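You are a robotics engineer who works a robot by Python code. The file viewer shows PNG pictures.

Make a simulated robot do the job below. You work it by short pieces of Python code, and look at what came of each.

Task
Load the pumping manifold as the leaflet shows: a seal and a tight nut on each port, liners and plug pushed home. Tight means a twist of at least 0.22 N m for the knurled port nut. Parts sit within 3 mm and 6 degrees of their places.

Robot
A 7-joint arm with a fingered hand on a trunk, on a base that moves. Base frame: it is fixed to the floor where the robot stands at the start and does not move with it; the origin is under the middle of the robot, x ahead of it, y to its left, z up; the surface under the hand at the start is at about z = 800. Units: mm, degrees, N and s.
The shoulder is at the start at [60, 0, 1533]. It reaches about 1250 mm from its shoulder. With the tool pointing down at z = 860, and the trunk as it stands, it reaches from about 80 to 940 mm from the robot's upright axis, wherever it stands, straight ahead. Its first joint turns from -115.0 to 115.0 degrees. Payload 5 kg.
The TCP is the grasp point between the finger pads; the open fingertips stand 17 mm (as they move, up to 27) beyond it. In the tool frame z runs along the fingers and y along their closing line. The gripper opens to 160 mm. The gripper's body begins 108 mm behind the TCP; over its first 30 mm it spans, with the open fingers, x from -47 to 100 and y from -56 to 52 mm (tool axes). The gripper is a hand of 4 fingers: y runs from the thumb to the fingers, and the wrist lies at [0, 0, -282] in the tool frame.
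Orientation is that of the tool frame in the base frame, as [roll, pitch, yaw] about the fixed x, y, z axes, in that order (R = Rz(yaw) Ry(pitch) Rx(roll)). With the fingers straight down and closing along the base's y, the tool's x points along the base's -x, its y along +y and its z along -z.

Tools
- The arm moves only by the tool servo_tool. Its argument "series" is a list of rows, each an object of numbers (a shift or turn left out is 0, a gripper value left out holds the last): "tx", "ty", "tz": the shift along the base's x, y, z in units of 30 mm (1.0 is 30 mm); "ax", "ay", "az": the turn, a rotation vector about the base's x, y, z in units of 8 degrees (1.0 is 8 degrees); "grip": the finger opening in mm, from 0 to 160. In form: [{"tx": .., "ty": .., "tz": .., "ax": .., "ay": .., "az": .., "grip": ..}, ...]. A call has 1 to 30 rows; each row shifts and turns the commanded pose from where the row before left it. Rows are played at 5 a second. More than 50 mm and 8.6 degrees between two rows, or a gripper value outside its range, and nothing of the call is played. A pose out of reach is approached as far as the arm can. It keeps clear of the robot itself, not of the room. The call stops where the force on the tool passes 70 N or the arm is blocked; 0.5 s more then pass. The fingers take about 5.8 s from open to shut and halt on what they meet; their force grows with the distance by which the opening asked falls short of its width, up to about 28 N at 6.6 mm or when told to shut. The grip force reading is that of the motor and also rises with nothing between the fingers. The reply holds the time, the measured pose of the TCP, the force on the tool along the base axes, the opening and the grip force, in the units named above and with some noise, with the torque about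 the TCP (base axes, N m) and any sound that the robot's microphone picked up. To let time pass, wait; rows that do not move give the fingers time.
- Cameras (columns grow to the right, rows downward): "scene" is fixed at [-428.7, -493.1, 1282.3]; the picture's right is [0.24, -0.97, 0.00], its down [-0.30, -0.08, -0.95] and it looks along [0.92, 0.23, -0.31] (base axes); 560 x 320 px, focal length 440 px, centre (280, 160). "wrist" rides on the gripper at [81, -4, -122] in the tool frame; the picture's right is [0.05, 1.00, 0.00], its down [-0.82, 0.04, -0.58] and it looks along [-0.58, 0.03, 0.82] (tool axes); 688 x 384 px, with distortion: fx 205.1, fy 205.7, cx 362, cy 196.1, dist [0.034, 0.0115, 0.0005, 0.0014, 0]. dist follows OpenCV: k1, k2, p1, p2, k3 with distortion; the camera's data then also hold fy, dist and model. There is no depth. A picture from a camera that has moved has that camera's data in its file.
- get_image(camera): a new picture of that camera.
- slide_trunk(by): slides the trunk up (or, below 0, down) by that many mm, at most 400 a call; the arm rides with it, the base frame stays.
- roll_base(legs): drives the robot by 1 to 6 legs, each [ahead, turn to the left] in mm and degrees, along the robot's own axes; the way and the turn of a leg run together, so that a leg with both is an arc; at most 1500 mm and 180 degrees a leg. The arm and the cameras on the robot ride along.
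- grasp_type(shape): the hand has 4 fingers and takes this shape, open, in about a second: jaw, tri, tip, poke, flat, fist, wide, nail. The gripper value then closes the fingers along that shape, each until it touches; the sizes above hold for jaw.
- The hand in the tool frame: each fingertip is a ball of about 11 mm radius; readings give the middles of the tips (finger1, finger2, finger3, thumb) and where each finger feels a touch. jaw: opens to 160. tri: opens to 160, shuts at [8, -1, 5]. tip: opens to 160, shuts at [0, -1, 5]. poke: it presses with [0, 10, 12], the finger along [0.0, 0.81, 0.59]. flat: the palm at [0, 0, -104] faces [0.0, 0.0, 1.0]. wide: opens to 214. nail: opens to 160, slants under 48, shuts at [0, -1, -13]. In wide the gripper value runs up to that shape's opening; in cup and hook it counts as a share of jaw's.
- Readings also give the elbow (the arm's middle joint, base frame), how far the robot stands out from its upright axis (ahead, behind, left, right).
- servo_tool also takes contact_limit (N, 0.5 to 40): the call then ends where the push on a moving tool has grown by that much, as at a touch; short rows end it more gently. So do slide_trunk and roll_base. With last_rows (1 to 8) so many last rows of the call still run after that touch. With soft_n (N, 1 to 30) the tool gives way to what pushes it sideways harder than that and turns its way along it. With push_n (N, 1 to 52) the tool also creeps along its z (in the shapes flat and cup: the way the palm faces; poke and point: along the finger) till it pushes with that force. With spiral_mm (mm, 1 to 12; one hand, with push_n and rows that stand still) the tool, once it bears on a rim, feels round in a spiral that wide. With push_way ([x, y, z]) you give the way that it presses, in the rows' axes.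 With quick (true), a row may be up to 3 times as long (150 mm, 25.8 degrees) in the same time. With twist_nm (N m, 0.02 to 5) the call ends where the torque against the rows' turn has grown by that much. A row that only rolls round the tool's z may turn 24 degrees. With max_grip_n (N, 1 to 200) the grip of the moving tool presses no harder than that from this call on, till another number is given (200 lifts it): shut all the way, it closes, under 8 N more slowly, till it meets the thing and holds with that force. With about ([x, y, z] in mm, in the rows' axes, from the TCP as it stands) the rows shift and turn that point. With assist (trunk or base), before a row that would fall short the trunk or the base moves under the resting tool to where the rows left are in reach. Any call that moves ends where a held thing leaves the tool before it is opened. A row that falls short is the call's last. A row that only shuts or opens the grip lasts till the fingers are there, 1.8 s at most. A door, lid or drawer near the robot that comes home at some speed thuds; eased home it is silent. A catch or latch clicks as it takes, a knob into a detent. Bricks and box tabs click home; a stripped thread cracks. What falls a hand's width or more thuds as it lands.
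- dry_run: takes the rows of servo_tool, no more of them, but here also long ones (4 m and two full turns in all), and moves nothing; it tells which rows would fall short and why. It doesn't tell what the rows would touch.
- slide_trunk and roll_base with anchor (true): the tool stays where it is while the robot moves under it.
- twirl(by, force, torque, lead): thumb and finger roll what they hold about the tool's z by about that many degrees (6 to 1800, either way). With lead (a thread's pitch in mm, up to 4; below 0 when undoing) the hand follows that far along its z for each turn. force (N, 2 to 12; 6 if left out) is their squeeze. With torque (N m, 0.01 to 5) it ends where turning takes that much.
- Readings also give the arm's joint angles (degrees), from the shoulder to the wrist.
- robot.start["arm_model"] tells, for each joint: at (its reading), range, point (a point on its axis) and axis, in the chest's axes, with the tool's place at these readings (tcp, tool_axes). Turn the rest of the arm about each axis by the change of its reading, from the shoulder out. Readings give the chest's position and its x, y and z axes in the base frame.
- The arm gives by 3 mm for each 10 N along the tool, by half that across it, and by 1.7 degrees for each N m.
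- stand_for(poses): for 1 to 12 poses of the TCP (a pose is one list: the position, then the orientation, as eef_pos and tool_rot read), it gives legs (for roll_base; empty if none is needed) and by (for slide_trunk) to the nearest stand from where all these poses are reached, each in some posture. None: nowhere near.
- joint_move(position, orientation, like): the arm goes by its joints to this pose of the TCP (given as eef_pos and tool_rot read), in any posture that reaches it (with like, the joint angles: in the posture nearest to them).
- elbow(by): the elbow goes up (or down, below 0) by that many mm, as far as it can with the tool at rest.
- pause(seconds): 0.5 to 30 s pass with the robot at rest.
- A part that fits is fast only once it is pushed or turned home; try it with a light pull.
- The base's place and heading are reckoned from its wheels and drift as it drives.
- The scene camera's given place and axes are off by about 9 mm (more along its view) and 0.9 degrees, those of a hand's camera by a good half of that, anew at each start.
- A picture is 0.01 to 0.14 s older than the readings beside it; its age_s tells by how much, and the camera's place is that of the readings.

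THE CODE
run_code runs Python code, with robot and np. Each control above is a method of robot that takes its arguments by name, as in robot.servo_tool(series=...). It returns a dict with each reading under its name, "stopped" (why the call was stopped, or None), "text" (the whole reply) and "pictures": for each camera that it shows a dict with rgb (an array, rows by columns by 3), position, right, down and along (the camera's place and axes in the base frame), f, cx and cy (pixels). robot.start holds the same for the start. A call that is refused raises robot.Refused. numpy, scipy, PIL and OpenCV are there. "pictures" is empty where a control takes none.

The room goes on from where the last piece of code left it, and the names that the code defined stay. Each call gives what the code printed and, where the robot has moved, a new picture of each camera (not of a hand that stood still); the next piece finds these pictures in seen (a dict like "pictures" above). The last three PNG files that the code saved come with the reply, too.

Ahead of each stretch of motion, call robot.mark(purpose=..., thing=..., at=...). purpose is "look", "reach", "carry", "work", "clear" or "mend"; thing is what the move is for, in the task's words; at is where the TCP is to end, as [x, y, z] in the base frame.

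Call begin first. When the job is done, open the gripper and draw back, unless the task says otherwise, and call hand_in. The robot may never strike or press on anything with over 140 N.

Request:
begin()

```text
The code runs in /workdir/runs/start0.
t: 0.0
eef_pos: [351.8, -650.3, 1103.8]
tool_rot: [-180.0, 0.0, 180.0]
force: [0.7, -0.2, -1.1]
ft_torque: [0.0, -0.05, -0.04]
finger_gap: 160.3
grasp_force: 0.0
shape: jaw
fingertips: [[30.1, 90.2, 7.7], [0.1, 89.7, 6.8], [-30.5, 89.8, 7.4], [0.3, -91.6, 4.3]]
joint angles: [90.3, 64.5, 35.6, 92.5, 127.1, -41.3, 61.7]
elbow: [84.1, -469.6, 1712.7]
trunk travel left (down, up): [-888.0, 102.0]
robot x, y, heading: [1.9, 3.3, 0.0]
stands out: [420.0, 310.0, 350.0, 758.0]
chest position: [-0.1, -0.8, 1532.4]
chest axes: [[1.0, 0.0, 0.0], [0.0, 1.0, 0.0002], [0.0, -0.0002, 1.0]]
at 0 s; pictures: scene, wrist
```

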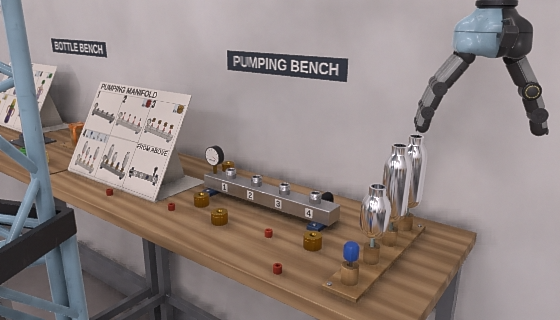

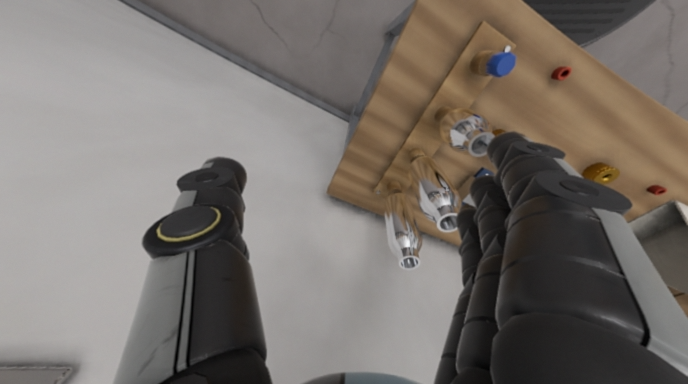

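```python
from PIL import Image
import cv2, os
print(robot.start.keys())
for k,v in robot.start.items():
    if k not in('pictures','text'): print(k,v)
for c,p in robot.start['pictures'].items():
    print(c,{k:v for k,v in p.items() if k!='rgb'})
im=robot.start['pictures']['scene']['rgb']
Image.fromarray(im).resize((1680,960),Image.LANCZOS).save('s0.png')
Image.fromarray(im[70:210,55:215]).resize((1280,1120),Image.LANCZOS).save('s1.png')
im=robot.start['pictures']['wrist']['rgb']
Image.fromarray(im).resize((1376,768),Image.LANCZOS).save('w0.png')
```

```text
dict_keys(['stopped', 'text', 't', 'eef_pos', 'tool_rot', 'force', 'ft_torque', 'finger_gap', 'grasp_force', 'shape', 'fingertips', 'joint angles', 'elbow', 'trunk travel left (down, up)', 'robot x, y, heading', 'stands out', 'chest position', 'chest axes', 'pictures', 'arm_model'])
stopped None
t 0.0
eef_pos [351.8, -650.3, 1103.8]
tool_rot [-180.0, 0.0, 180.0]
force [0.7, -0.2, -1.1]
ft_torque [0.0, -0.05, -0.04]
finger_gap 160.3
grasp_force 0.0
shape jaw
fingertips [[30.1, 90.2, 7.7], [0.1, 89.7, 6.8], [-30.5, 89.8, 7.4], [0.3, -91.6, 4.3]]
joint angles [90.3, 64.5, 35.6, 92.5, 127.1, -41.3, 61.7]
elbow [84.1, -469.6, 1712.7]
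trunk travel left (down, up) [-888.0, 102.0]
robot x, y, heading [1.9, 3.3, 0.0]
stands out [420.0, 310.0, 350.0, 758.0]
chest position [-0.1, -0.8, 1532.4]
chest axes [[1.0, 0.0, 0.0], [0.0, 1.0, 0.0002], [0.0, -0.0002, 1.0]]
arm_model {'at': [90.27, 64.53, 35.61, 92.49, 127.11, -41.25, 61.65], 'range': [[-112.0, 112.0], [-18.0, 155.0], [-147.0, 147.0], [2.0, 147.0], [-164.0, 164.0], [-115.0, 115.0], [-172.0, 172.0]], 'point': [[60.0, 0.4, -99.9], [60.0, 0.4, 0.1], [59.3, -134.8, 64.5], [82.9, -465.5, 183.2], [169.4, -551.3, 89.5], [351.2, -649.4, -146.1], [351.2, -649.4, -216.1]], 'axis': [[0.0, -0.0002, -1.0], [1.0, -0.0047, 0.0], [-0.0043, -0.9027, 0.4303], [0.8142, 0.2467, 0.5256], [0.5803, -0.3131, -0.7518], [-0.4746, -0.8802, 0.0003], [-0.0002, -0.0002, -1.0]], 'slides': [False, False, False, False, False, False, False], 'tcp': [351.1, -649.4, -427.8], 'tool_axes': [[-1.0, -0.0002, 0.0002], [-0.0002, 1.0, -0.0002], [-0.0002, -0.0002, -1.0]]}
scene {'position': array([-428.7, -493.1, 1282.3]), 'right': array([ 0.2422, -0.9702,  0.    ]), 'down': array([-0.3033, -0.0757, -0.9499]), 'along': array([ 0.9216,  0.23  , -0.3126]), 'f': 439.6, 'cx': 280.0, 'cy': 160.0, 'age_s': 0.019}
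wrist {'position': array([ 270.7, -654.2, 1227.5]), 'right': array([-0.0517,  0.9987, -0.0015]), 'down': array([0.8154, 0.043 , 0.5773]), 'along': array([ 0.5766,  0.0286, -0.8165]), 'f': 205.1, 'cx': 362.0, 'cy': 196.1, 'fy': 205.7, 'dist': array([0.034 , 0.0115, 0.0005, 0.0014, 0.    ]), 'model': 'radial', 'age_s': 0.042}
at 0 s; pictures: s0.png, s1.png, w0.png
```

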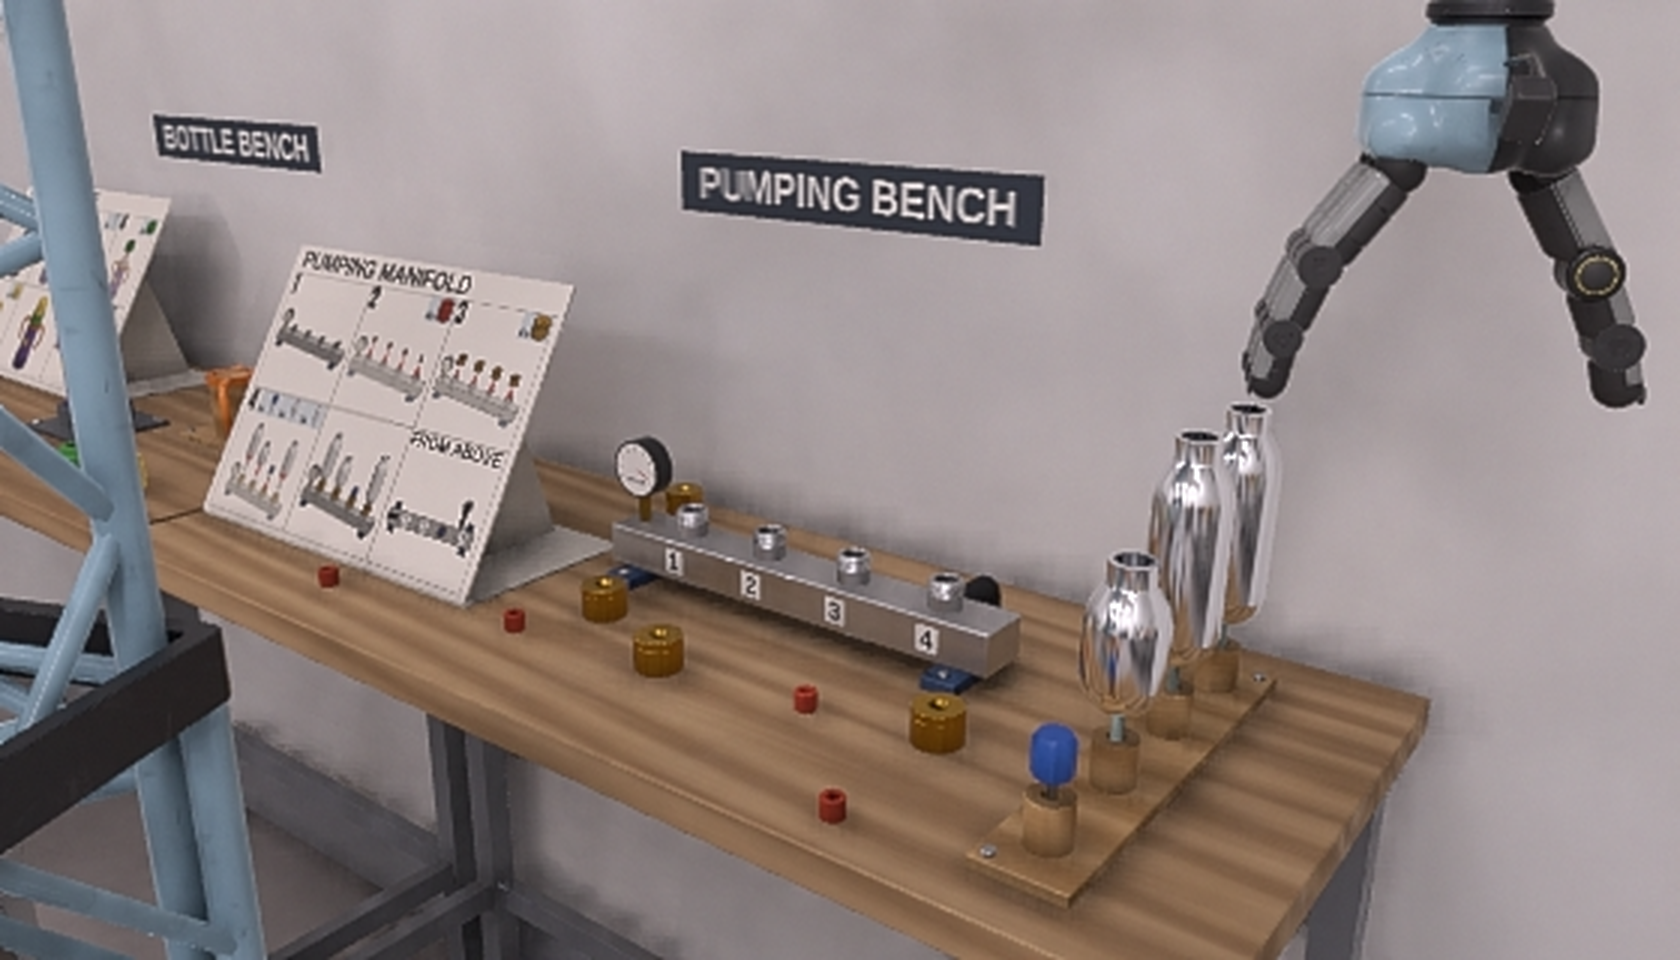

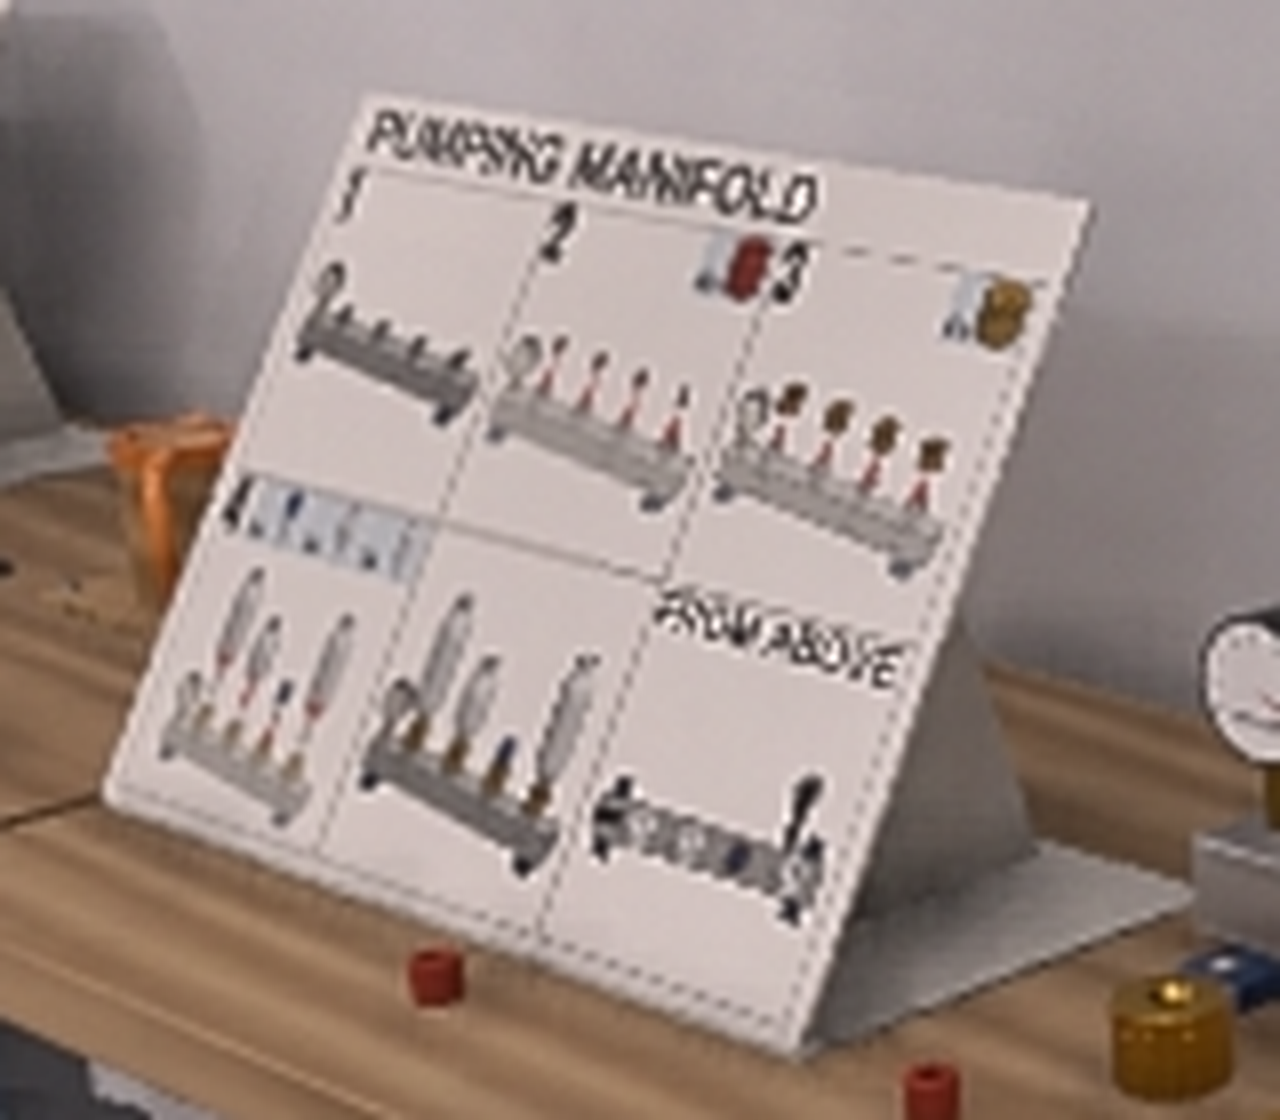

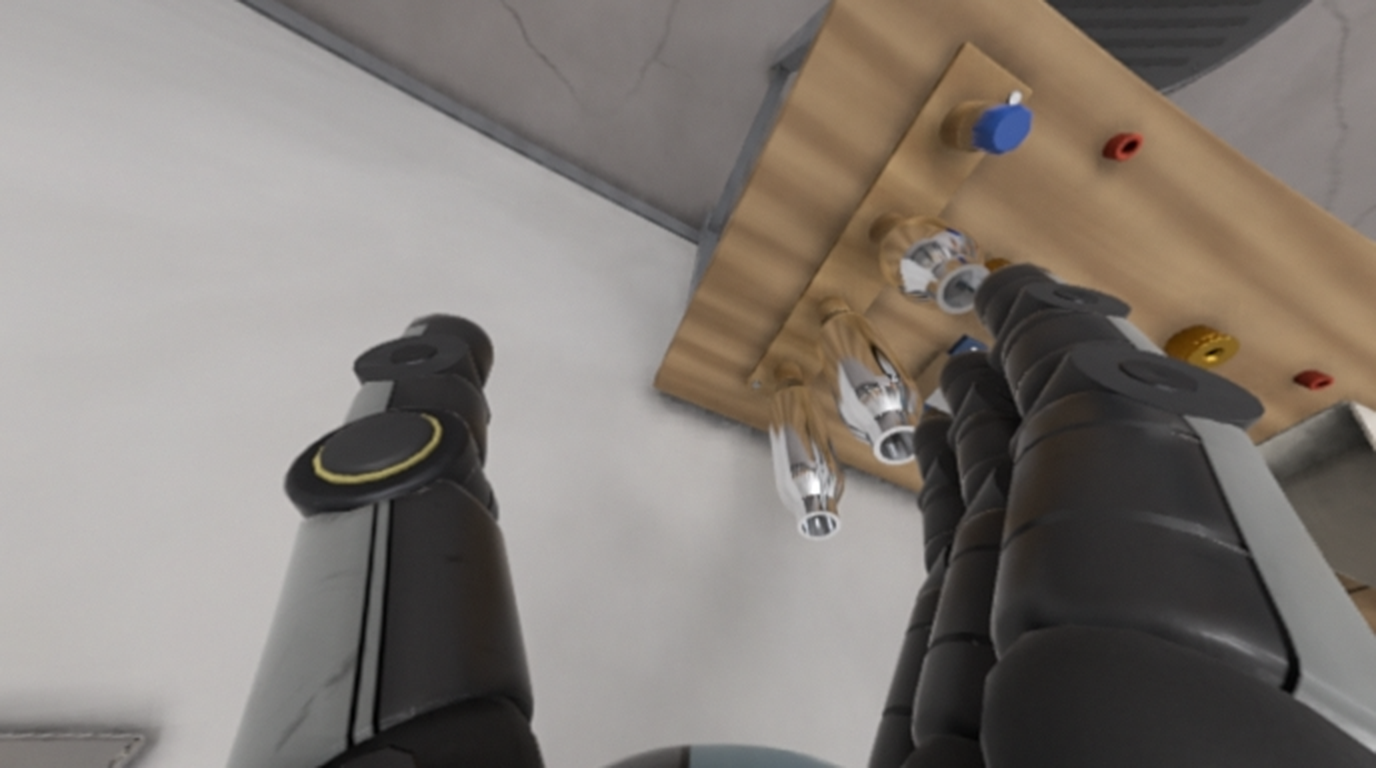

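```python
from scipy.spatial.transform import Rotation as Rot
import time
def grab(cam,n=6):
    ims=[];p=None
    for i in range(n):
        r=robot.get_image(camera=cam); p=dict(r['pictures'][cam]); ims.append(p['rgb'].astype(float))
    p['rgb']=np.mean(ims,0); p['r']={k:v for k,v in r.items() if k not in('pictures','text')}
    return p
def K(p): return np.array([[p['f'],0,p['cx']],[0,p.get('fy',p['f']),p['cy']],[0,0,1.]])
def ray(p,u,v):
    d=p.get('dist',np.zeros(5))
    x,y=cv2.undistortPoints(np.array([[[u,v]]],float),K(p),np.array(d,float))[0,0]
    w=p['right']*x+p['down']*y+p['along']; return np.array(p['position'],float),w/np.linalg.norm(w)
def onz(p,u,v,z):
    o,d=ray(p,u,v); return o+d*(z-o[2])/d[2]
def proj(p,X):
    X=np.atleast_2d(np.array(X,float)); R=np.array([p['right'],p['down'],p['along']])
    c=(X-p['position'])@R.T
    return cv2.projectPoints(c,np.zeros(3),np.zeros(3),K(p),np.array(p.get('dist',np.zeros(5)),float))[0][:,0]
def tri(obs):
    A=np.zeros((3,3));b=np.zeros(3);rs=[ray(*o) for o in obs]
    for o,d in rs:
        M=np.eye(3)-np.outer(d,d);A+=M;b+=M@o
    X=np.linalg.solve(A,b)
    return X,[round(float(np.linalg.norm(np.cross(X-o,d))),1) for o,d in rs]
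from PIL import ImageDraw
def crop(p,x0,y0,x1,y1,s,name,grid=10,marks=None,gam=1.0):
    im=np.clip(p['rgb'],0,255)
    im=(255*(im/255.)**gam).astype(np.uint8)
    I=Image.fromarray(im[y0:y1,x0:x1]).resize(((x1-x0)*s,(y1-y0)*s),Image.BICUBIC)
    d=ImageDraw.Draw(I)
    if grid:
        for x in range((x0+grid-1)//grid*grid,x1,grid):
            X=(x-x0+.5)*s; d.line([X,0,X,8],fill=(255,255,0)); d.text((X+2,8),str(x),fill=(255,255,0))
            for y in range((y0+grid-1)//grid*grid,y1,grid):
                Y=(y-y0+.5)*s; d.point([X,Y],fill=(0,255,255))
        for y in range((y0+grid-1)//grid*grid,y1,grid):
            Y=(y-y0+.5)*s; d.line([0,Y,8,Y],fill=(255,255,0)); d.text((10,Y-5),str(y),fill=(255,255,0))
    if marks is not None:
        for u,v in marks:
            X=(u-x0+.5)*s;Y=(v-y0+.5)*s; d.ellipse([X-1,Y-1,X+1,Y+1],fill=(0,255,0))
    I.save(name)
np.set_printoptions(precision=2,suppress=True,linewidth=150)
t=time.time()
S0=grab('scene',8); W0=grab('wrist',4)
print(time.time()-t, S0['r'])
crop(S0,90,135,270,245,8,'a.png'); crop(S0,250,125,450,315,6,'b.png'); crop(W0,320,0,688,290,4,'c.png',grid=20)
```

```text
2.814216136932373 {'stopped': None, 'taken': ''}
at 0 s; pictures: a.png, b.png, c.png
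```

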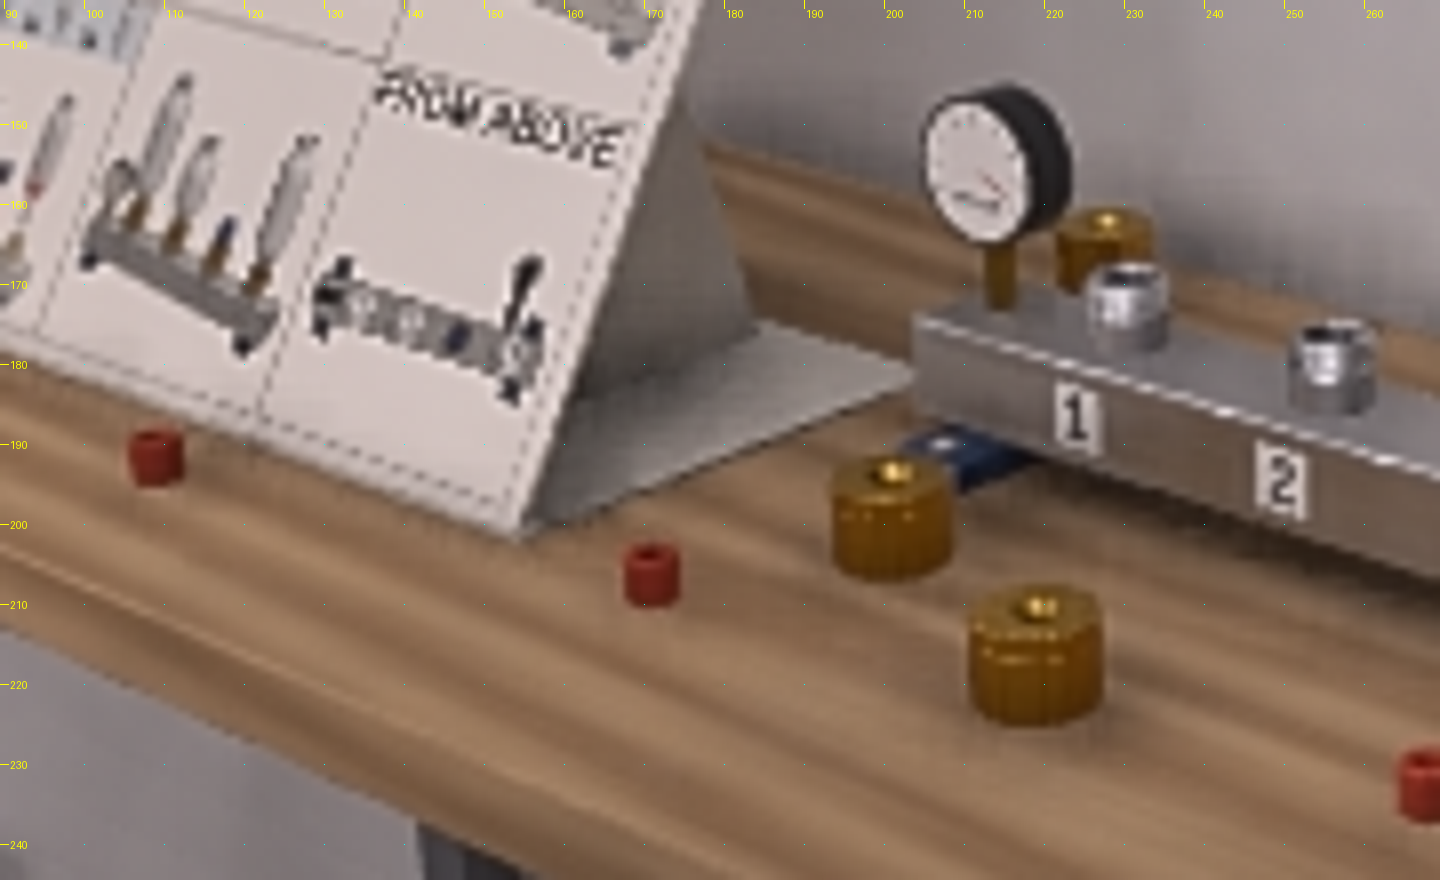

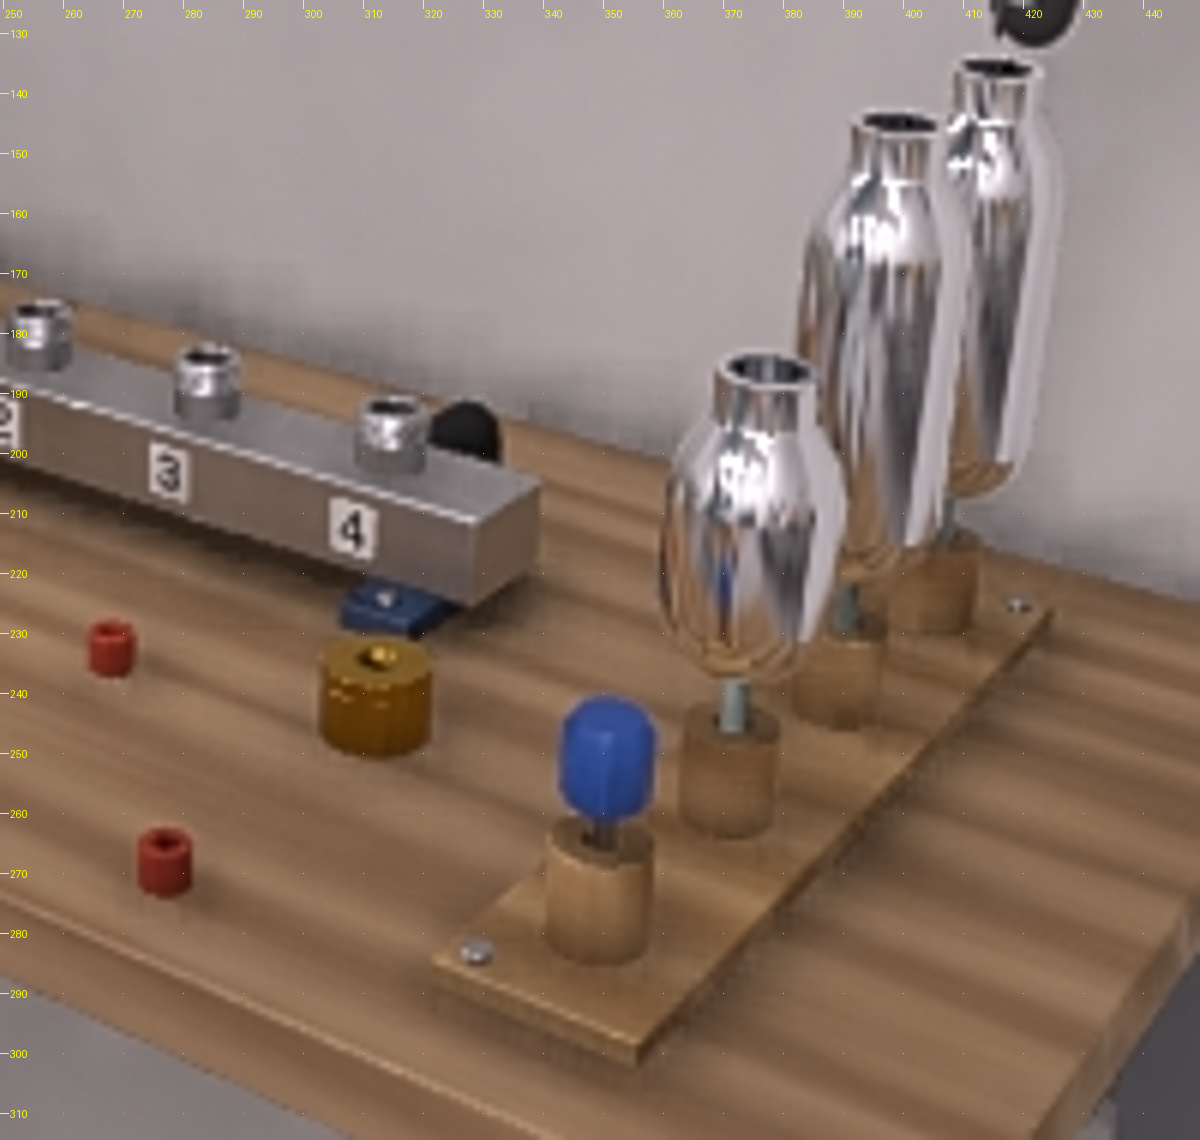

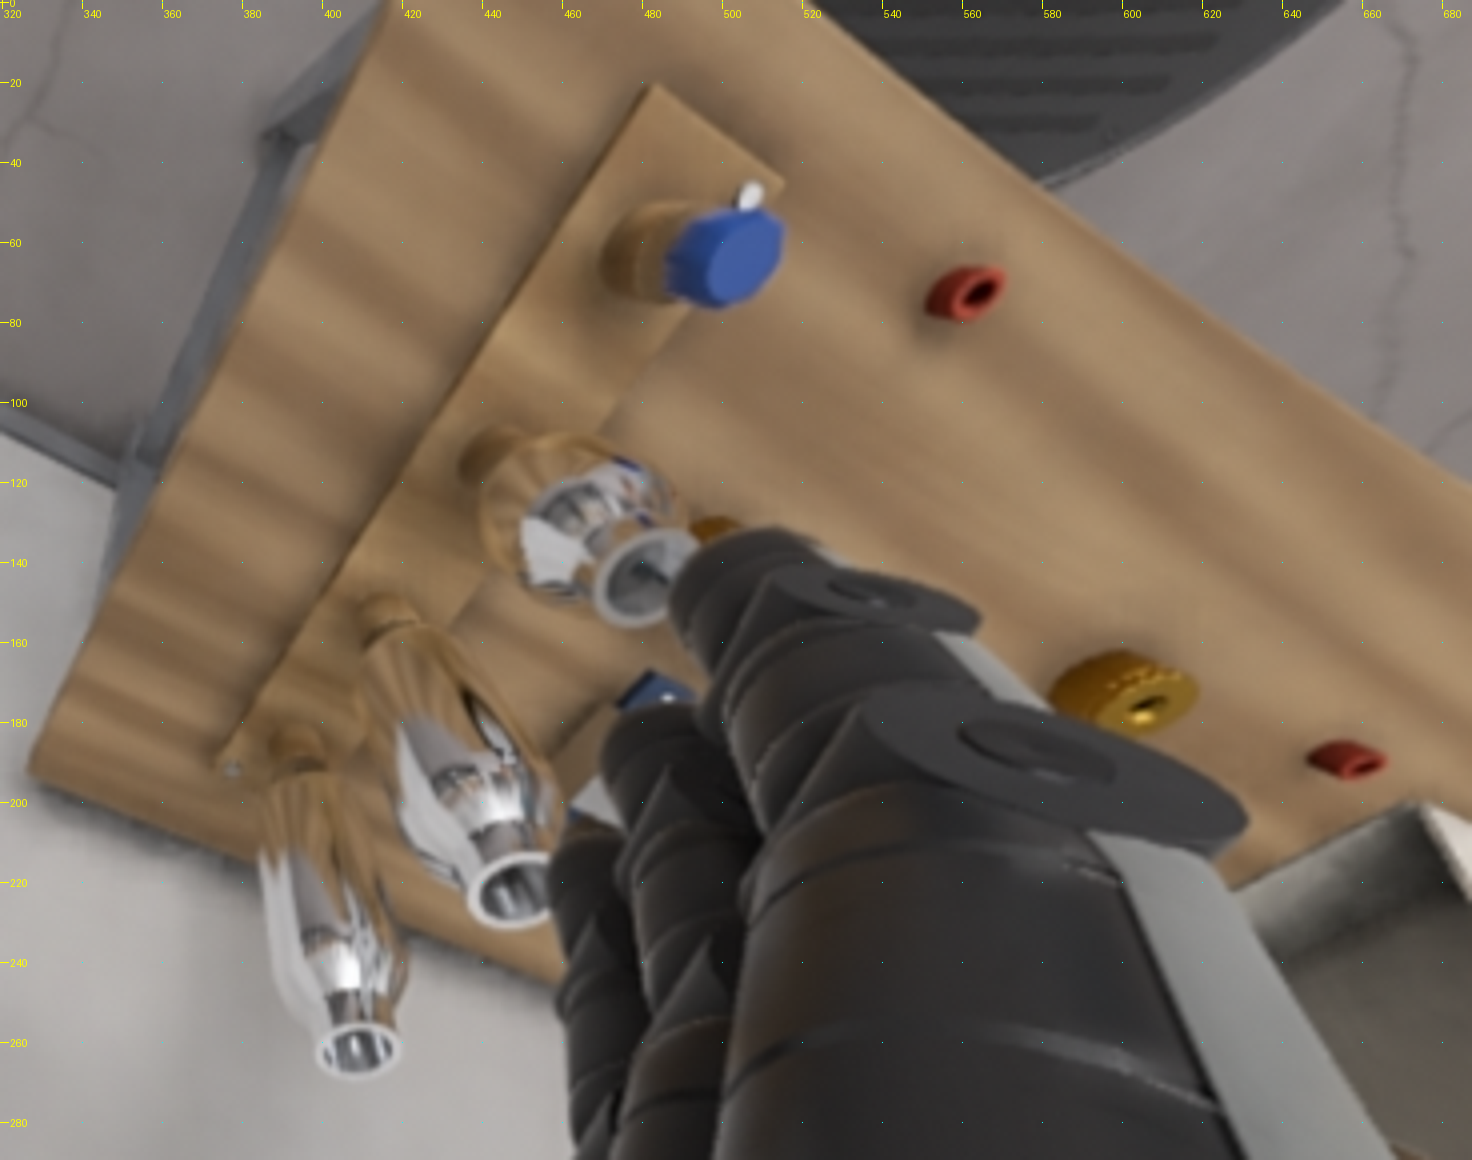

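```python
pts={'sealA_top':((277,264.7),(564.2,72.3)),
'sealC_top':((170.8,204),(660.3,190.3)),
'nutB_top':((219.2,210.4),(606.2,176.7)),
'plugtop':((350.9,243),(505.5,63.8)),
'short_top':((377.2,186.2),(481.5,143.7)),
'tall1_top':((399.3,144.8),(448.6,221.5)),
'tall2_top':((415.6,135.6),(408.8,261.8)),
'screw1':((328.9,283),(507,48.3)),
'screw2':((419,225.2),(377.5,191.8)),
'rackc1':((321.5,284.5),(515.5,45)),
'rackc2':((355.8,299),(483.3,20.5)),
'benchcorner':((476,233.3),(327,192)),
'footscrew':((313.8,224),(486.3,174)),
'leafcorner':((154,202),(674,200.5))}
for k,(a,b) in pts.items(): print(k,*tri([(S0,*a),(W0,*b)]))
for k,(u,v) in {'sA':(276.8,271.5),'sB':(268,235.3),'sC':(171,208.7),'sD':(109.2,193.7),'nA':(311.8,246.5),'nB':(219,221),'nC':(201,203.5),'nD':(227.7,170)}.items(): print(k,onz(S0,u,v,800))
```

```text
sealA_top [ 295.48 -311.25  816.73] [7.0, 7.0]
sealC_top [518.52  32.33 810.98] [7.1, 7.1]
nutB_top [ 480.13 -117.82  827.14] [6.9, 6.9]
plugtop [ 282.74 -452.59  890.41] [7.4, 7.4]
short_top [ 364.55 -489.54  971.82] [6.9, 6.9]
tall1_top [ 449.28 -526.1  1030.71] [7.9, 7.9]
tall2_top [ 536.29 -561.68 1029.4 ] [8.3, 8.3]
screw1 [ 265.05 -417.38  813.76] [6.4, 6.4]
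screw2 [ 553.2  -593.04  811.71] [9.7, 9.7]
rackc1 [ 260.86 -404.56  810.99] [6.6, 6.6]
rackc2 [ 233.41 -468.48  811.51] [5.6, 5.6]
benchcorner [ 562.78 -719.19  804.79] [8.0, 8.0]
footscrew [ 492.37 -351.    812.4 ] [8.8, 8.8]
leafcorner [552.42 101.94 796.47] [5.3, 5.3]
sA [ 305.74 -303.27  800.  ]
sB [ 447.03 -246.    800.  ]
sC [526.99  40.39 800.  ]
sD [577.7  259.16 800.  ]
nA [ 420.44 -353.17  800.  ]
nB [ 489.33 -108.79  800.  ]
nC [577.26 -22.35 800.  ]
nD [849.73   2.9  800.  ]
at 0 s; pictures: none, as the robot has not moved
```

```python
for i in range(5):
    r=robot.get_image(camera='wrist'); p=r['pictures']['wrist']; print(p['position'],list(p['right']),list(p['along']),p['age_s'])
print(r['text'])
for z in (860,870,880):
    P=[onz(S0,u,v,z) for u,v in [(230.6,169.2),(256,176.2),(284.2,183.8),(315,192.5)]]
    print(z,P,[np.linalg.norm(P[i]-P[i+1]) for i in range(3)])
print('backedge',onz(S0,178,153,800),onz(S0,270,176.5,800),onz(S0,450,225,800))
print('front',onz(S0,90,203,800),onz(S0,250,274,800))
print('foot',onz(S0,313.8,224,812),onz(S0,207.3,190,812))
print('leaf',onz(S0,154,202,800),onz(S0,68,170,800),onz(S0,204,181,802))
```

```text
[ 270.7 -654.2 1227.5] [np.float64(-0.0517), np.float64(0.9987), np.float64(-0.0015)] [np.float64(0.5766), np.float64(0.0286), np.float64(-0.8165)] 0.042
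[ 270.7 -654.2 1227.5] [np.float64(-0.0517), np.float64(0.9987), np.float64(-0.0015)] [np.float64(0.5766), np.float64(0.0286), np.float64(-0.8165)] 0.042
[ 270.7 -654.2 1227.5] [np.float64(-0.0517), np.float64(0.9987), np.float64(-0.0015)] [np.float64(0.5766), np.float64(0.0286), np.float64(-0.8165)] 0.042
[ 270.7 -654.2 1227.5] [np.float64(-0.0517), np.float64(0.9987), np.float64(-0.0015)] [np.float64(0.5766), np.float64(0.0286), np.float64(-0.8165)] 0.042
[ 270.7 -654.2 1227.5] [np.float64(-0.0517), np.float64(0.9987), np.float64(-0.0015)] [np.float64(0.5766), np.float64(0.0286), np.float64(-0.8165)] 0.042
taken
860 [array([699.24, -64.5 , 860.  ]), array([ 661.29, -152.72,  860.  ]), array([ 624.06, -241.79,  860.  ]), array([ 584.46, -330.77,  860.  ])] [np.float64(96.03409259361207), np.float64(96.54226360277164), np.float64(97.39226889416587)]
870 [array([672.53, -74.65, 870.  ]), array([ 635.48, -160.78,  870.  ]), array([ 599.13, -247.74,  870.  ]), array([ 560.47, -334.61,  870.  ])] [np.float64(93.76001983506087), np.float64(94.25615743173755), np.float64(95.08603472665071)]
880 [array([645.82, -84.8 , 880.  ]), array([ 609.67, -168.84,  880.  ]), array([ 574.2 , -253.69,  880.  ]), array([ 536.48, -338.46,  880.  ])] [np.float64(91.48594707650996), np.float64(91.97005126070333), np.float64(92.77980055913558)]
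backedge [982.22 246.74 800.  ] [ 824.24 -147.94  800.  ] [ 604.36 -659.58  800.  ]
front [507.62 270.38 800.  ] [ 284.41 -254.44  800.  ]
foot [ 505.93 -342.5   812.  ] [643.98 -13.01 812.  ]
leaf [555.62 105.78 800.  ] [722.76 511.54 800.  ] [732.19  35.69 802.  ]
at 0 s; pictures: none, as the robot has not moved
```

```python
LOG=[]; last=robot.start; V={'W0':W0}; W0['eef']=np.array(last['eef_pos']); W0['rot']=last['tool_rot']
def RM(rpy): return Rot.from_euler('xyz',rpy,degrees=True)
def down(yaw): return RM([180,0,yaw])
def show(r,full=False):
    if full: print(r['text']); return
    print('t',r['t'],'pos',r['eef_pos'],'rot',r['tool_rot'],'F',r['force'],'T',r['ft_torque'],'gap',r['finger_gap'],'gf',r['grasp_force'],'stop',r['stopped'])
    known={'stopped','text','t','eef_pos','tool_rot','force','ft_torque','finger_gap','grasp_force','shape','fingertips','joint angles','elbow','trunk travel left (down, up)','robot x, y, heading','stands out','chest position','chest axes','pictures'}
    for k in r:
        if k not in known: print('   ',k,':',r[k])
cmdP=np.array([351.5,-650.2,1104.8]); cmdR=down(180)
def mkrows(ways,step=36,astep=7.5,grip=None,P0=None,R0=None,g0=None,ease=True):
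    # ways: list of (pos,Rot or None); eased path through them
    P=[cmdP.copy() if P0 is None else P0];R=[cmdR if R0 is None else R0]
    for p,q in ways: P.append(np.array(p,float)); R.append(R[-1] if q is None else q)
    L=[max(np.linalg.norm(P[i+1]-P[i])/step,np.degrees((R[i+1]*R[i].inv()).magnitude())/astep,1e-6) for i in range(len(ways))]
    C=np.r_[0,np.cumsum(L)];T=C[-1]
    if ease and T>1.0:
        n=int(np.ceil(T+1.0)); w=np.ones(n); w[0]=w[-1]=0.5
        if T>3: n+=1; w=np.ones(n); w[0]=w[-1]=0.3; w[1]=w[-2]=0.7
    else: n=int(np.ceil(T)); w=np.ones(n)
    s=np.cumsum(w)/w.sum()*T; rows=[];pp,rr=P[0],R[0]
    for si in s:
        i=min(np.searchsorted(C,si,side='left')-1,len(L)-1); i=max(i,0); f=min((si-C[i])/L[i],1)
        p=P[i]+f*(P[i+1]-P[i]); q=Rot.from_rotvec((R[i+1]*R[i].inv()).as_rotvec()*f)*R[i]
        d=(p-pp)/30; a=np.degrees((q*rr.inv()).as_rotvec())/8
        row=dict(tx=float(d[0]),ty=float(d[1]),tz=float(d[2]),ax=float(a[0]),ay=float(a[1]),az=float(a[2]))
        if grip is not None: row['grip']=float(grip)
        rows.append(row);pp,rr=p,q
    return rows,pp,rr
def servo(rows,quiet=False,**kw):
    global last
    r=robot.servo_tool(series=rows,**kw); last=r; LOG.append({k:v for k,v in r.items() if k!='pictures'})
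    if 'wrist' in r['pictures']: LOG[-1]['cam']={k:v for k,v in r['pictures']['wrist'].items() if k!='rgb'}
    if not quiet: show(r)
    return r
def go(ways,step=36,astep=7.5,grip=None,hold=0,ease=True,**kw):
    global cmdP,cmdR
    rows,p,q=mkrows(ways,step,astep,grip,ease=ease); rows+= [dict(tx=0.0)]*hold
    r=servo(rows,**kw)
    if r['stopped']: cmdP=np.array(r['eef_pos']); cmdR=RM(r['tool_rot']) if np.degrees((q*cmdR.inv()).magnitude())>0.1 else q
    else: cmdP,cmdR=p,q
    return r
def view(name,n=3,scene=False):
    p=grab('wrist',n); p['eef']=np.array(last['eef_pos']); p['rot']=last['tool_rot']; p['cmdP']=cmdP.copy(); p['cmdR']=cmdR; p['tips']=last['fingertips']; V[name]=p
    print(name,'cam',p['position'],'cam-cmd in tool',cmdR.inv().apply(p['position']-cmdP))
    return p
robot.mark(purpose='reach',thing='seal',at=[570,255,818])
last=robot.grasp_type(shape='tip'); print(last['text'])
r=go([([340,-480,1100],down(170)),([380,-300,1050],down(157))],grip=45)
print(r['text'],r['pictures'].keys())
p=view('W1'); crop(p,0,0,688,384,2,'a.png',grid=50)
```

```text
t: 0.9
eef_pos: [351.8, -650.3, 1103.8]
tool_rot: [-180.0, 0.0, 180.0]
force: [-0.1, 0.5, 0.7]
ft_torque: [-0.01, -0.01, -0.01]
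finger_gap: 160.3
grasp_force: 0.0
shape: tip
fingertips: [[30.2, 118.2, -8.8], [0.1, 89.7, 6.8], [-30.3, 119.1, -8.9], [0.0, -93.3, 3.5]]
joint angles: [90.3, 64.5, 35.6, 92.5, 127.1, -41.3, 61.6]
elbow: [84.1, -469.6, 1712.7]
trunk travel left (down, up): [-888.0, 102.0]
robot x, y, heading: [1.9, 3.3, 0.0]
stands out: [420.0, 310.0, 350.0, 759.0]
chest position: [-0.1, -0.8, 1532.4]
chest axes: [[1.0, 0.0, 0.0], [0.0, 1.0, 0.0003], [0.0, -0.0003, 1.0]]
t 4.3 pos [379.5, -298.9, 1051.5] rot [-179.9, -0.3, 156.8] F [1.3, -0.4, -0.4] T [-0.03, -0.01, 0.01] gap 46.2 gf 0.0 stop None
    joints allow a turn about the tool's z of : [80.0, -350.0]
t: 4.3
eef_pos: [379.5, -298.9, 1051.5]
tool_rot: [-179.9, -0.3, 156.8]
force: [1.3, -0.4, -0.4]
ft_torque: [-0.03, -0.01, 0.01]
finger_gap: 46.2
grasp_force: 0.0
shape: tip
fingertips: [[30.1, 125.5, -15.3], [0.1, 31.9, 6.4], [-30.9, 124.6, -14.9], [0.8, -34.8, 3.9]]
joint angles: [35.3, 53.8, -7.9, 130.5, 121.2, 7.3, 131.7]
elbow: [402.6, -253.5, 1792.8]
joints allow a turn about the tool's z of: [80.0, -350.0]
trunk travel left (down, up): [-888.0, 102.0]
robot x, y, heading: [1.9, 3.3, 0.0]
stands out: [495.0, 310.0, 350.0, 384.0]
chest position: [-0.1, -0.7, 1532.1]
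chest axes: [[1.0, 0.0, 0.0], [0.0, 1.0, 0.0002], [0.0, -0.0002, 1.0]] dict_keys([])
W1 cam [ 305.3 -271.4 1173.3] cam-cmd in tool [  79.94   -2.86 -123.3 ]
at 4 s; pictures: scene, wrist, a.png
```

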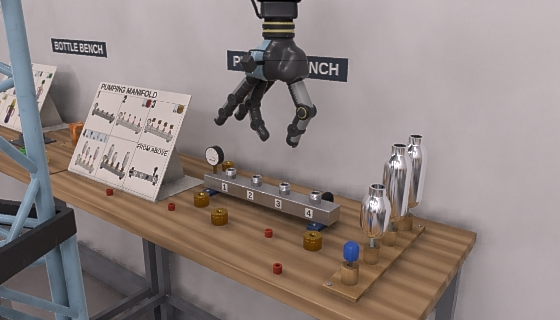

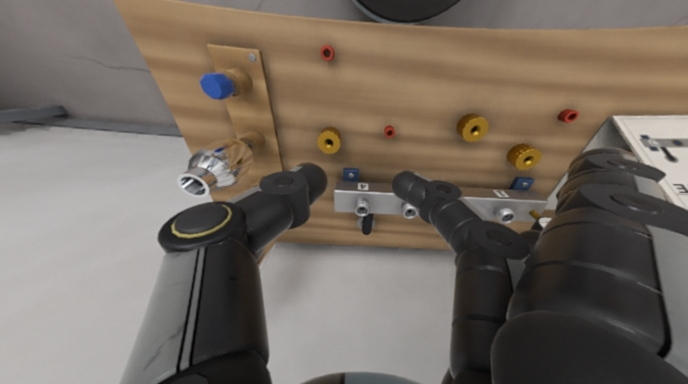

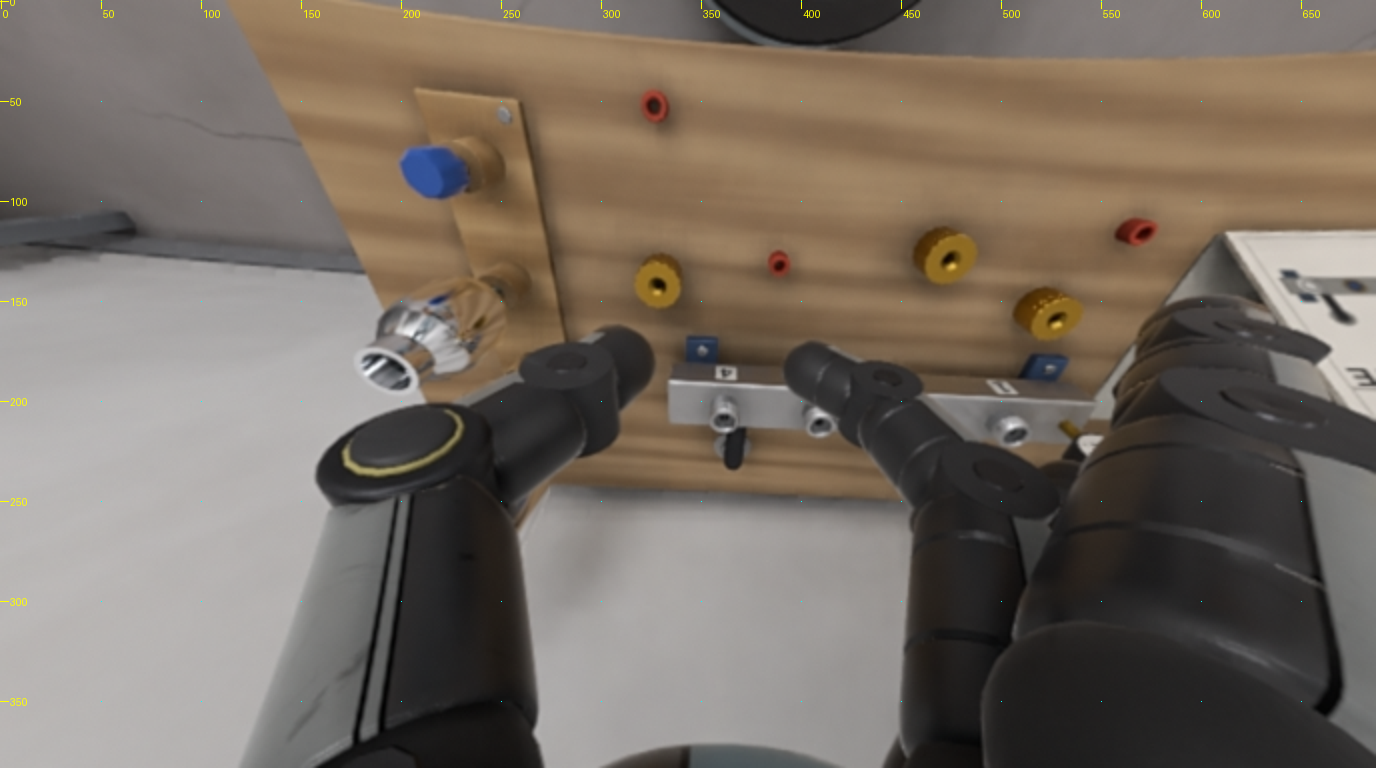

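```python
S1=grab('scene',3)
r=go([([455,-70,1020],None)]); p=view('W2'); crop(p,0,0,688,384,2,'a.png',grid=50); S2=grab('scene',3)
r=go([([530,235,960],None)]); p=view('W3'); crop(p,0,0,688,384,2,'b.png',grid=50); S3=grab('scene',3)
print(r['joint angles'])
```

```text
t 6.6 pos [454.3, -69.3, 1020.5] rot [-179.9, -0.3, 156.9] F [-0.6, 1.1, -0.2] T [-0.06, -0.01, 0.02] gap 46.2 gf 0.0 stop None
    joints allow a turn about the tool's z of : [50.0, -340.0]
W2 cam [ 379.4  -40.9 1142.8] cam-cmd in tool [  80.96   -2.75 -122.8 ]
t 9.2 pos [529.8, 235.8, 961.1] rot [-180.0, 0.1, 156.9] F [0.0, 0.9, 0.2] T [-0.02, 0.01, -0.01] gap 46.2 gf 0.0 stop None
    joints allow a turn about the tool's z of : [10.0, -360.0]
W3 cam [ 453.5  263.1 1083.5] cam-cmd in tool [  81.4    -4.02 -123.5 ]
[-26.4, 65.5, 0.3, 113.3, 162.3, -1.3, 157.4]
at 9 s; pictures: scene, wrist, a.png, b.png
```

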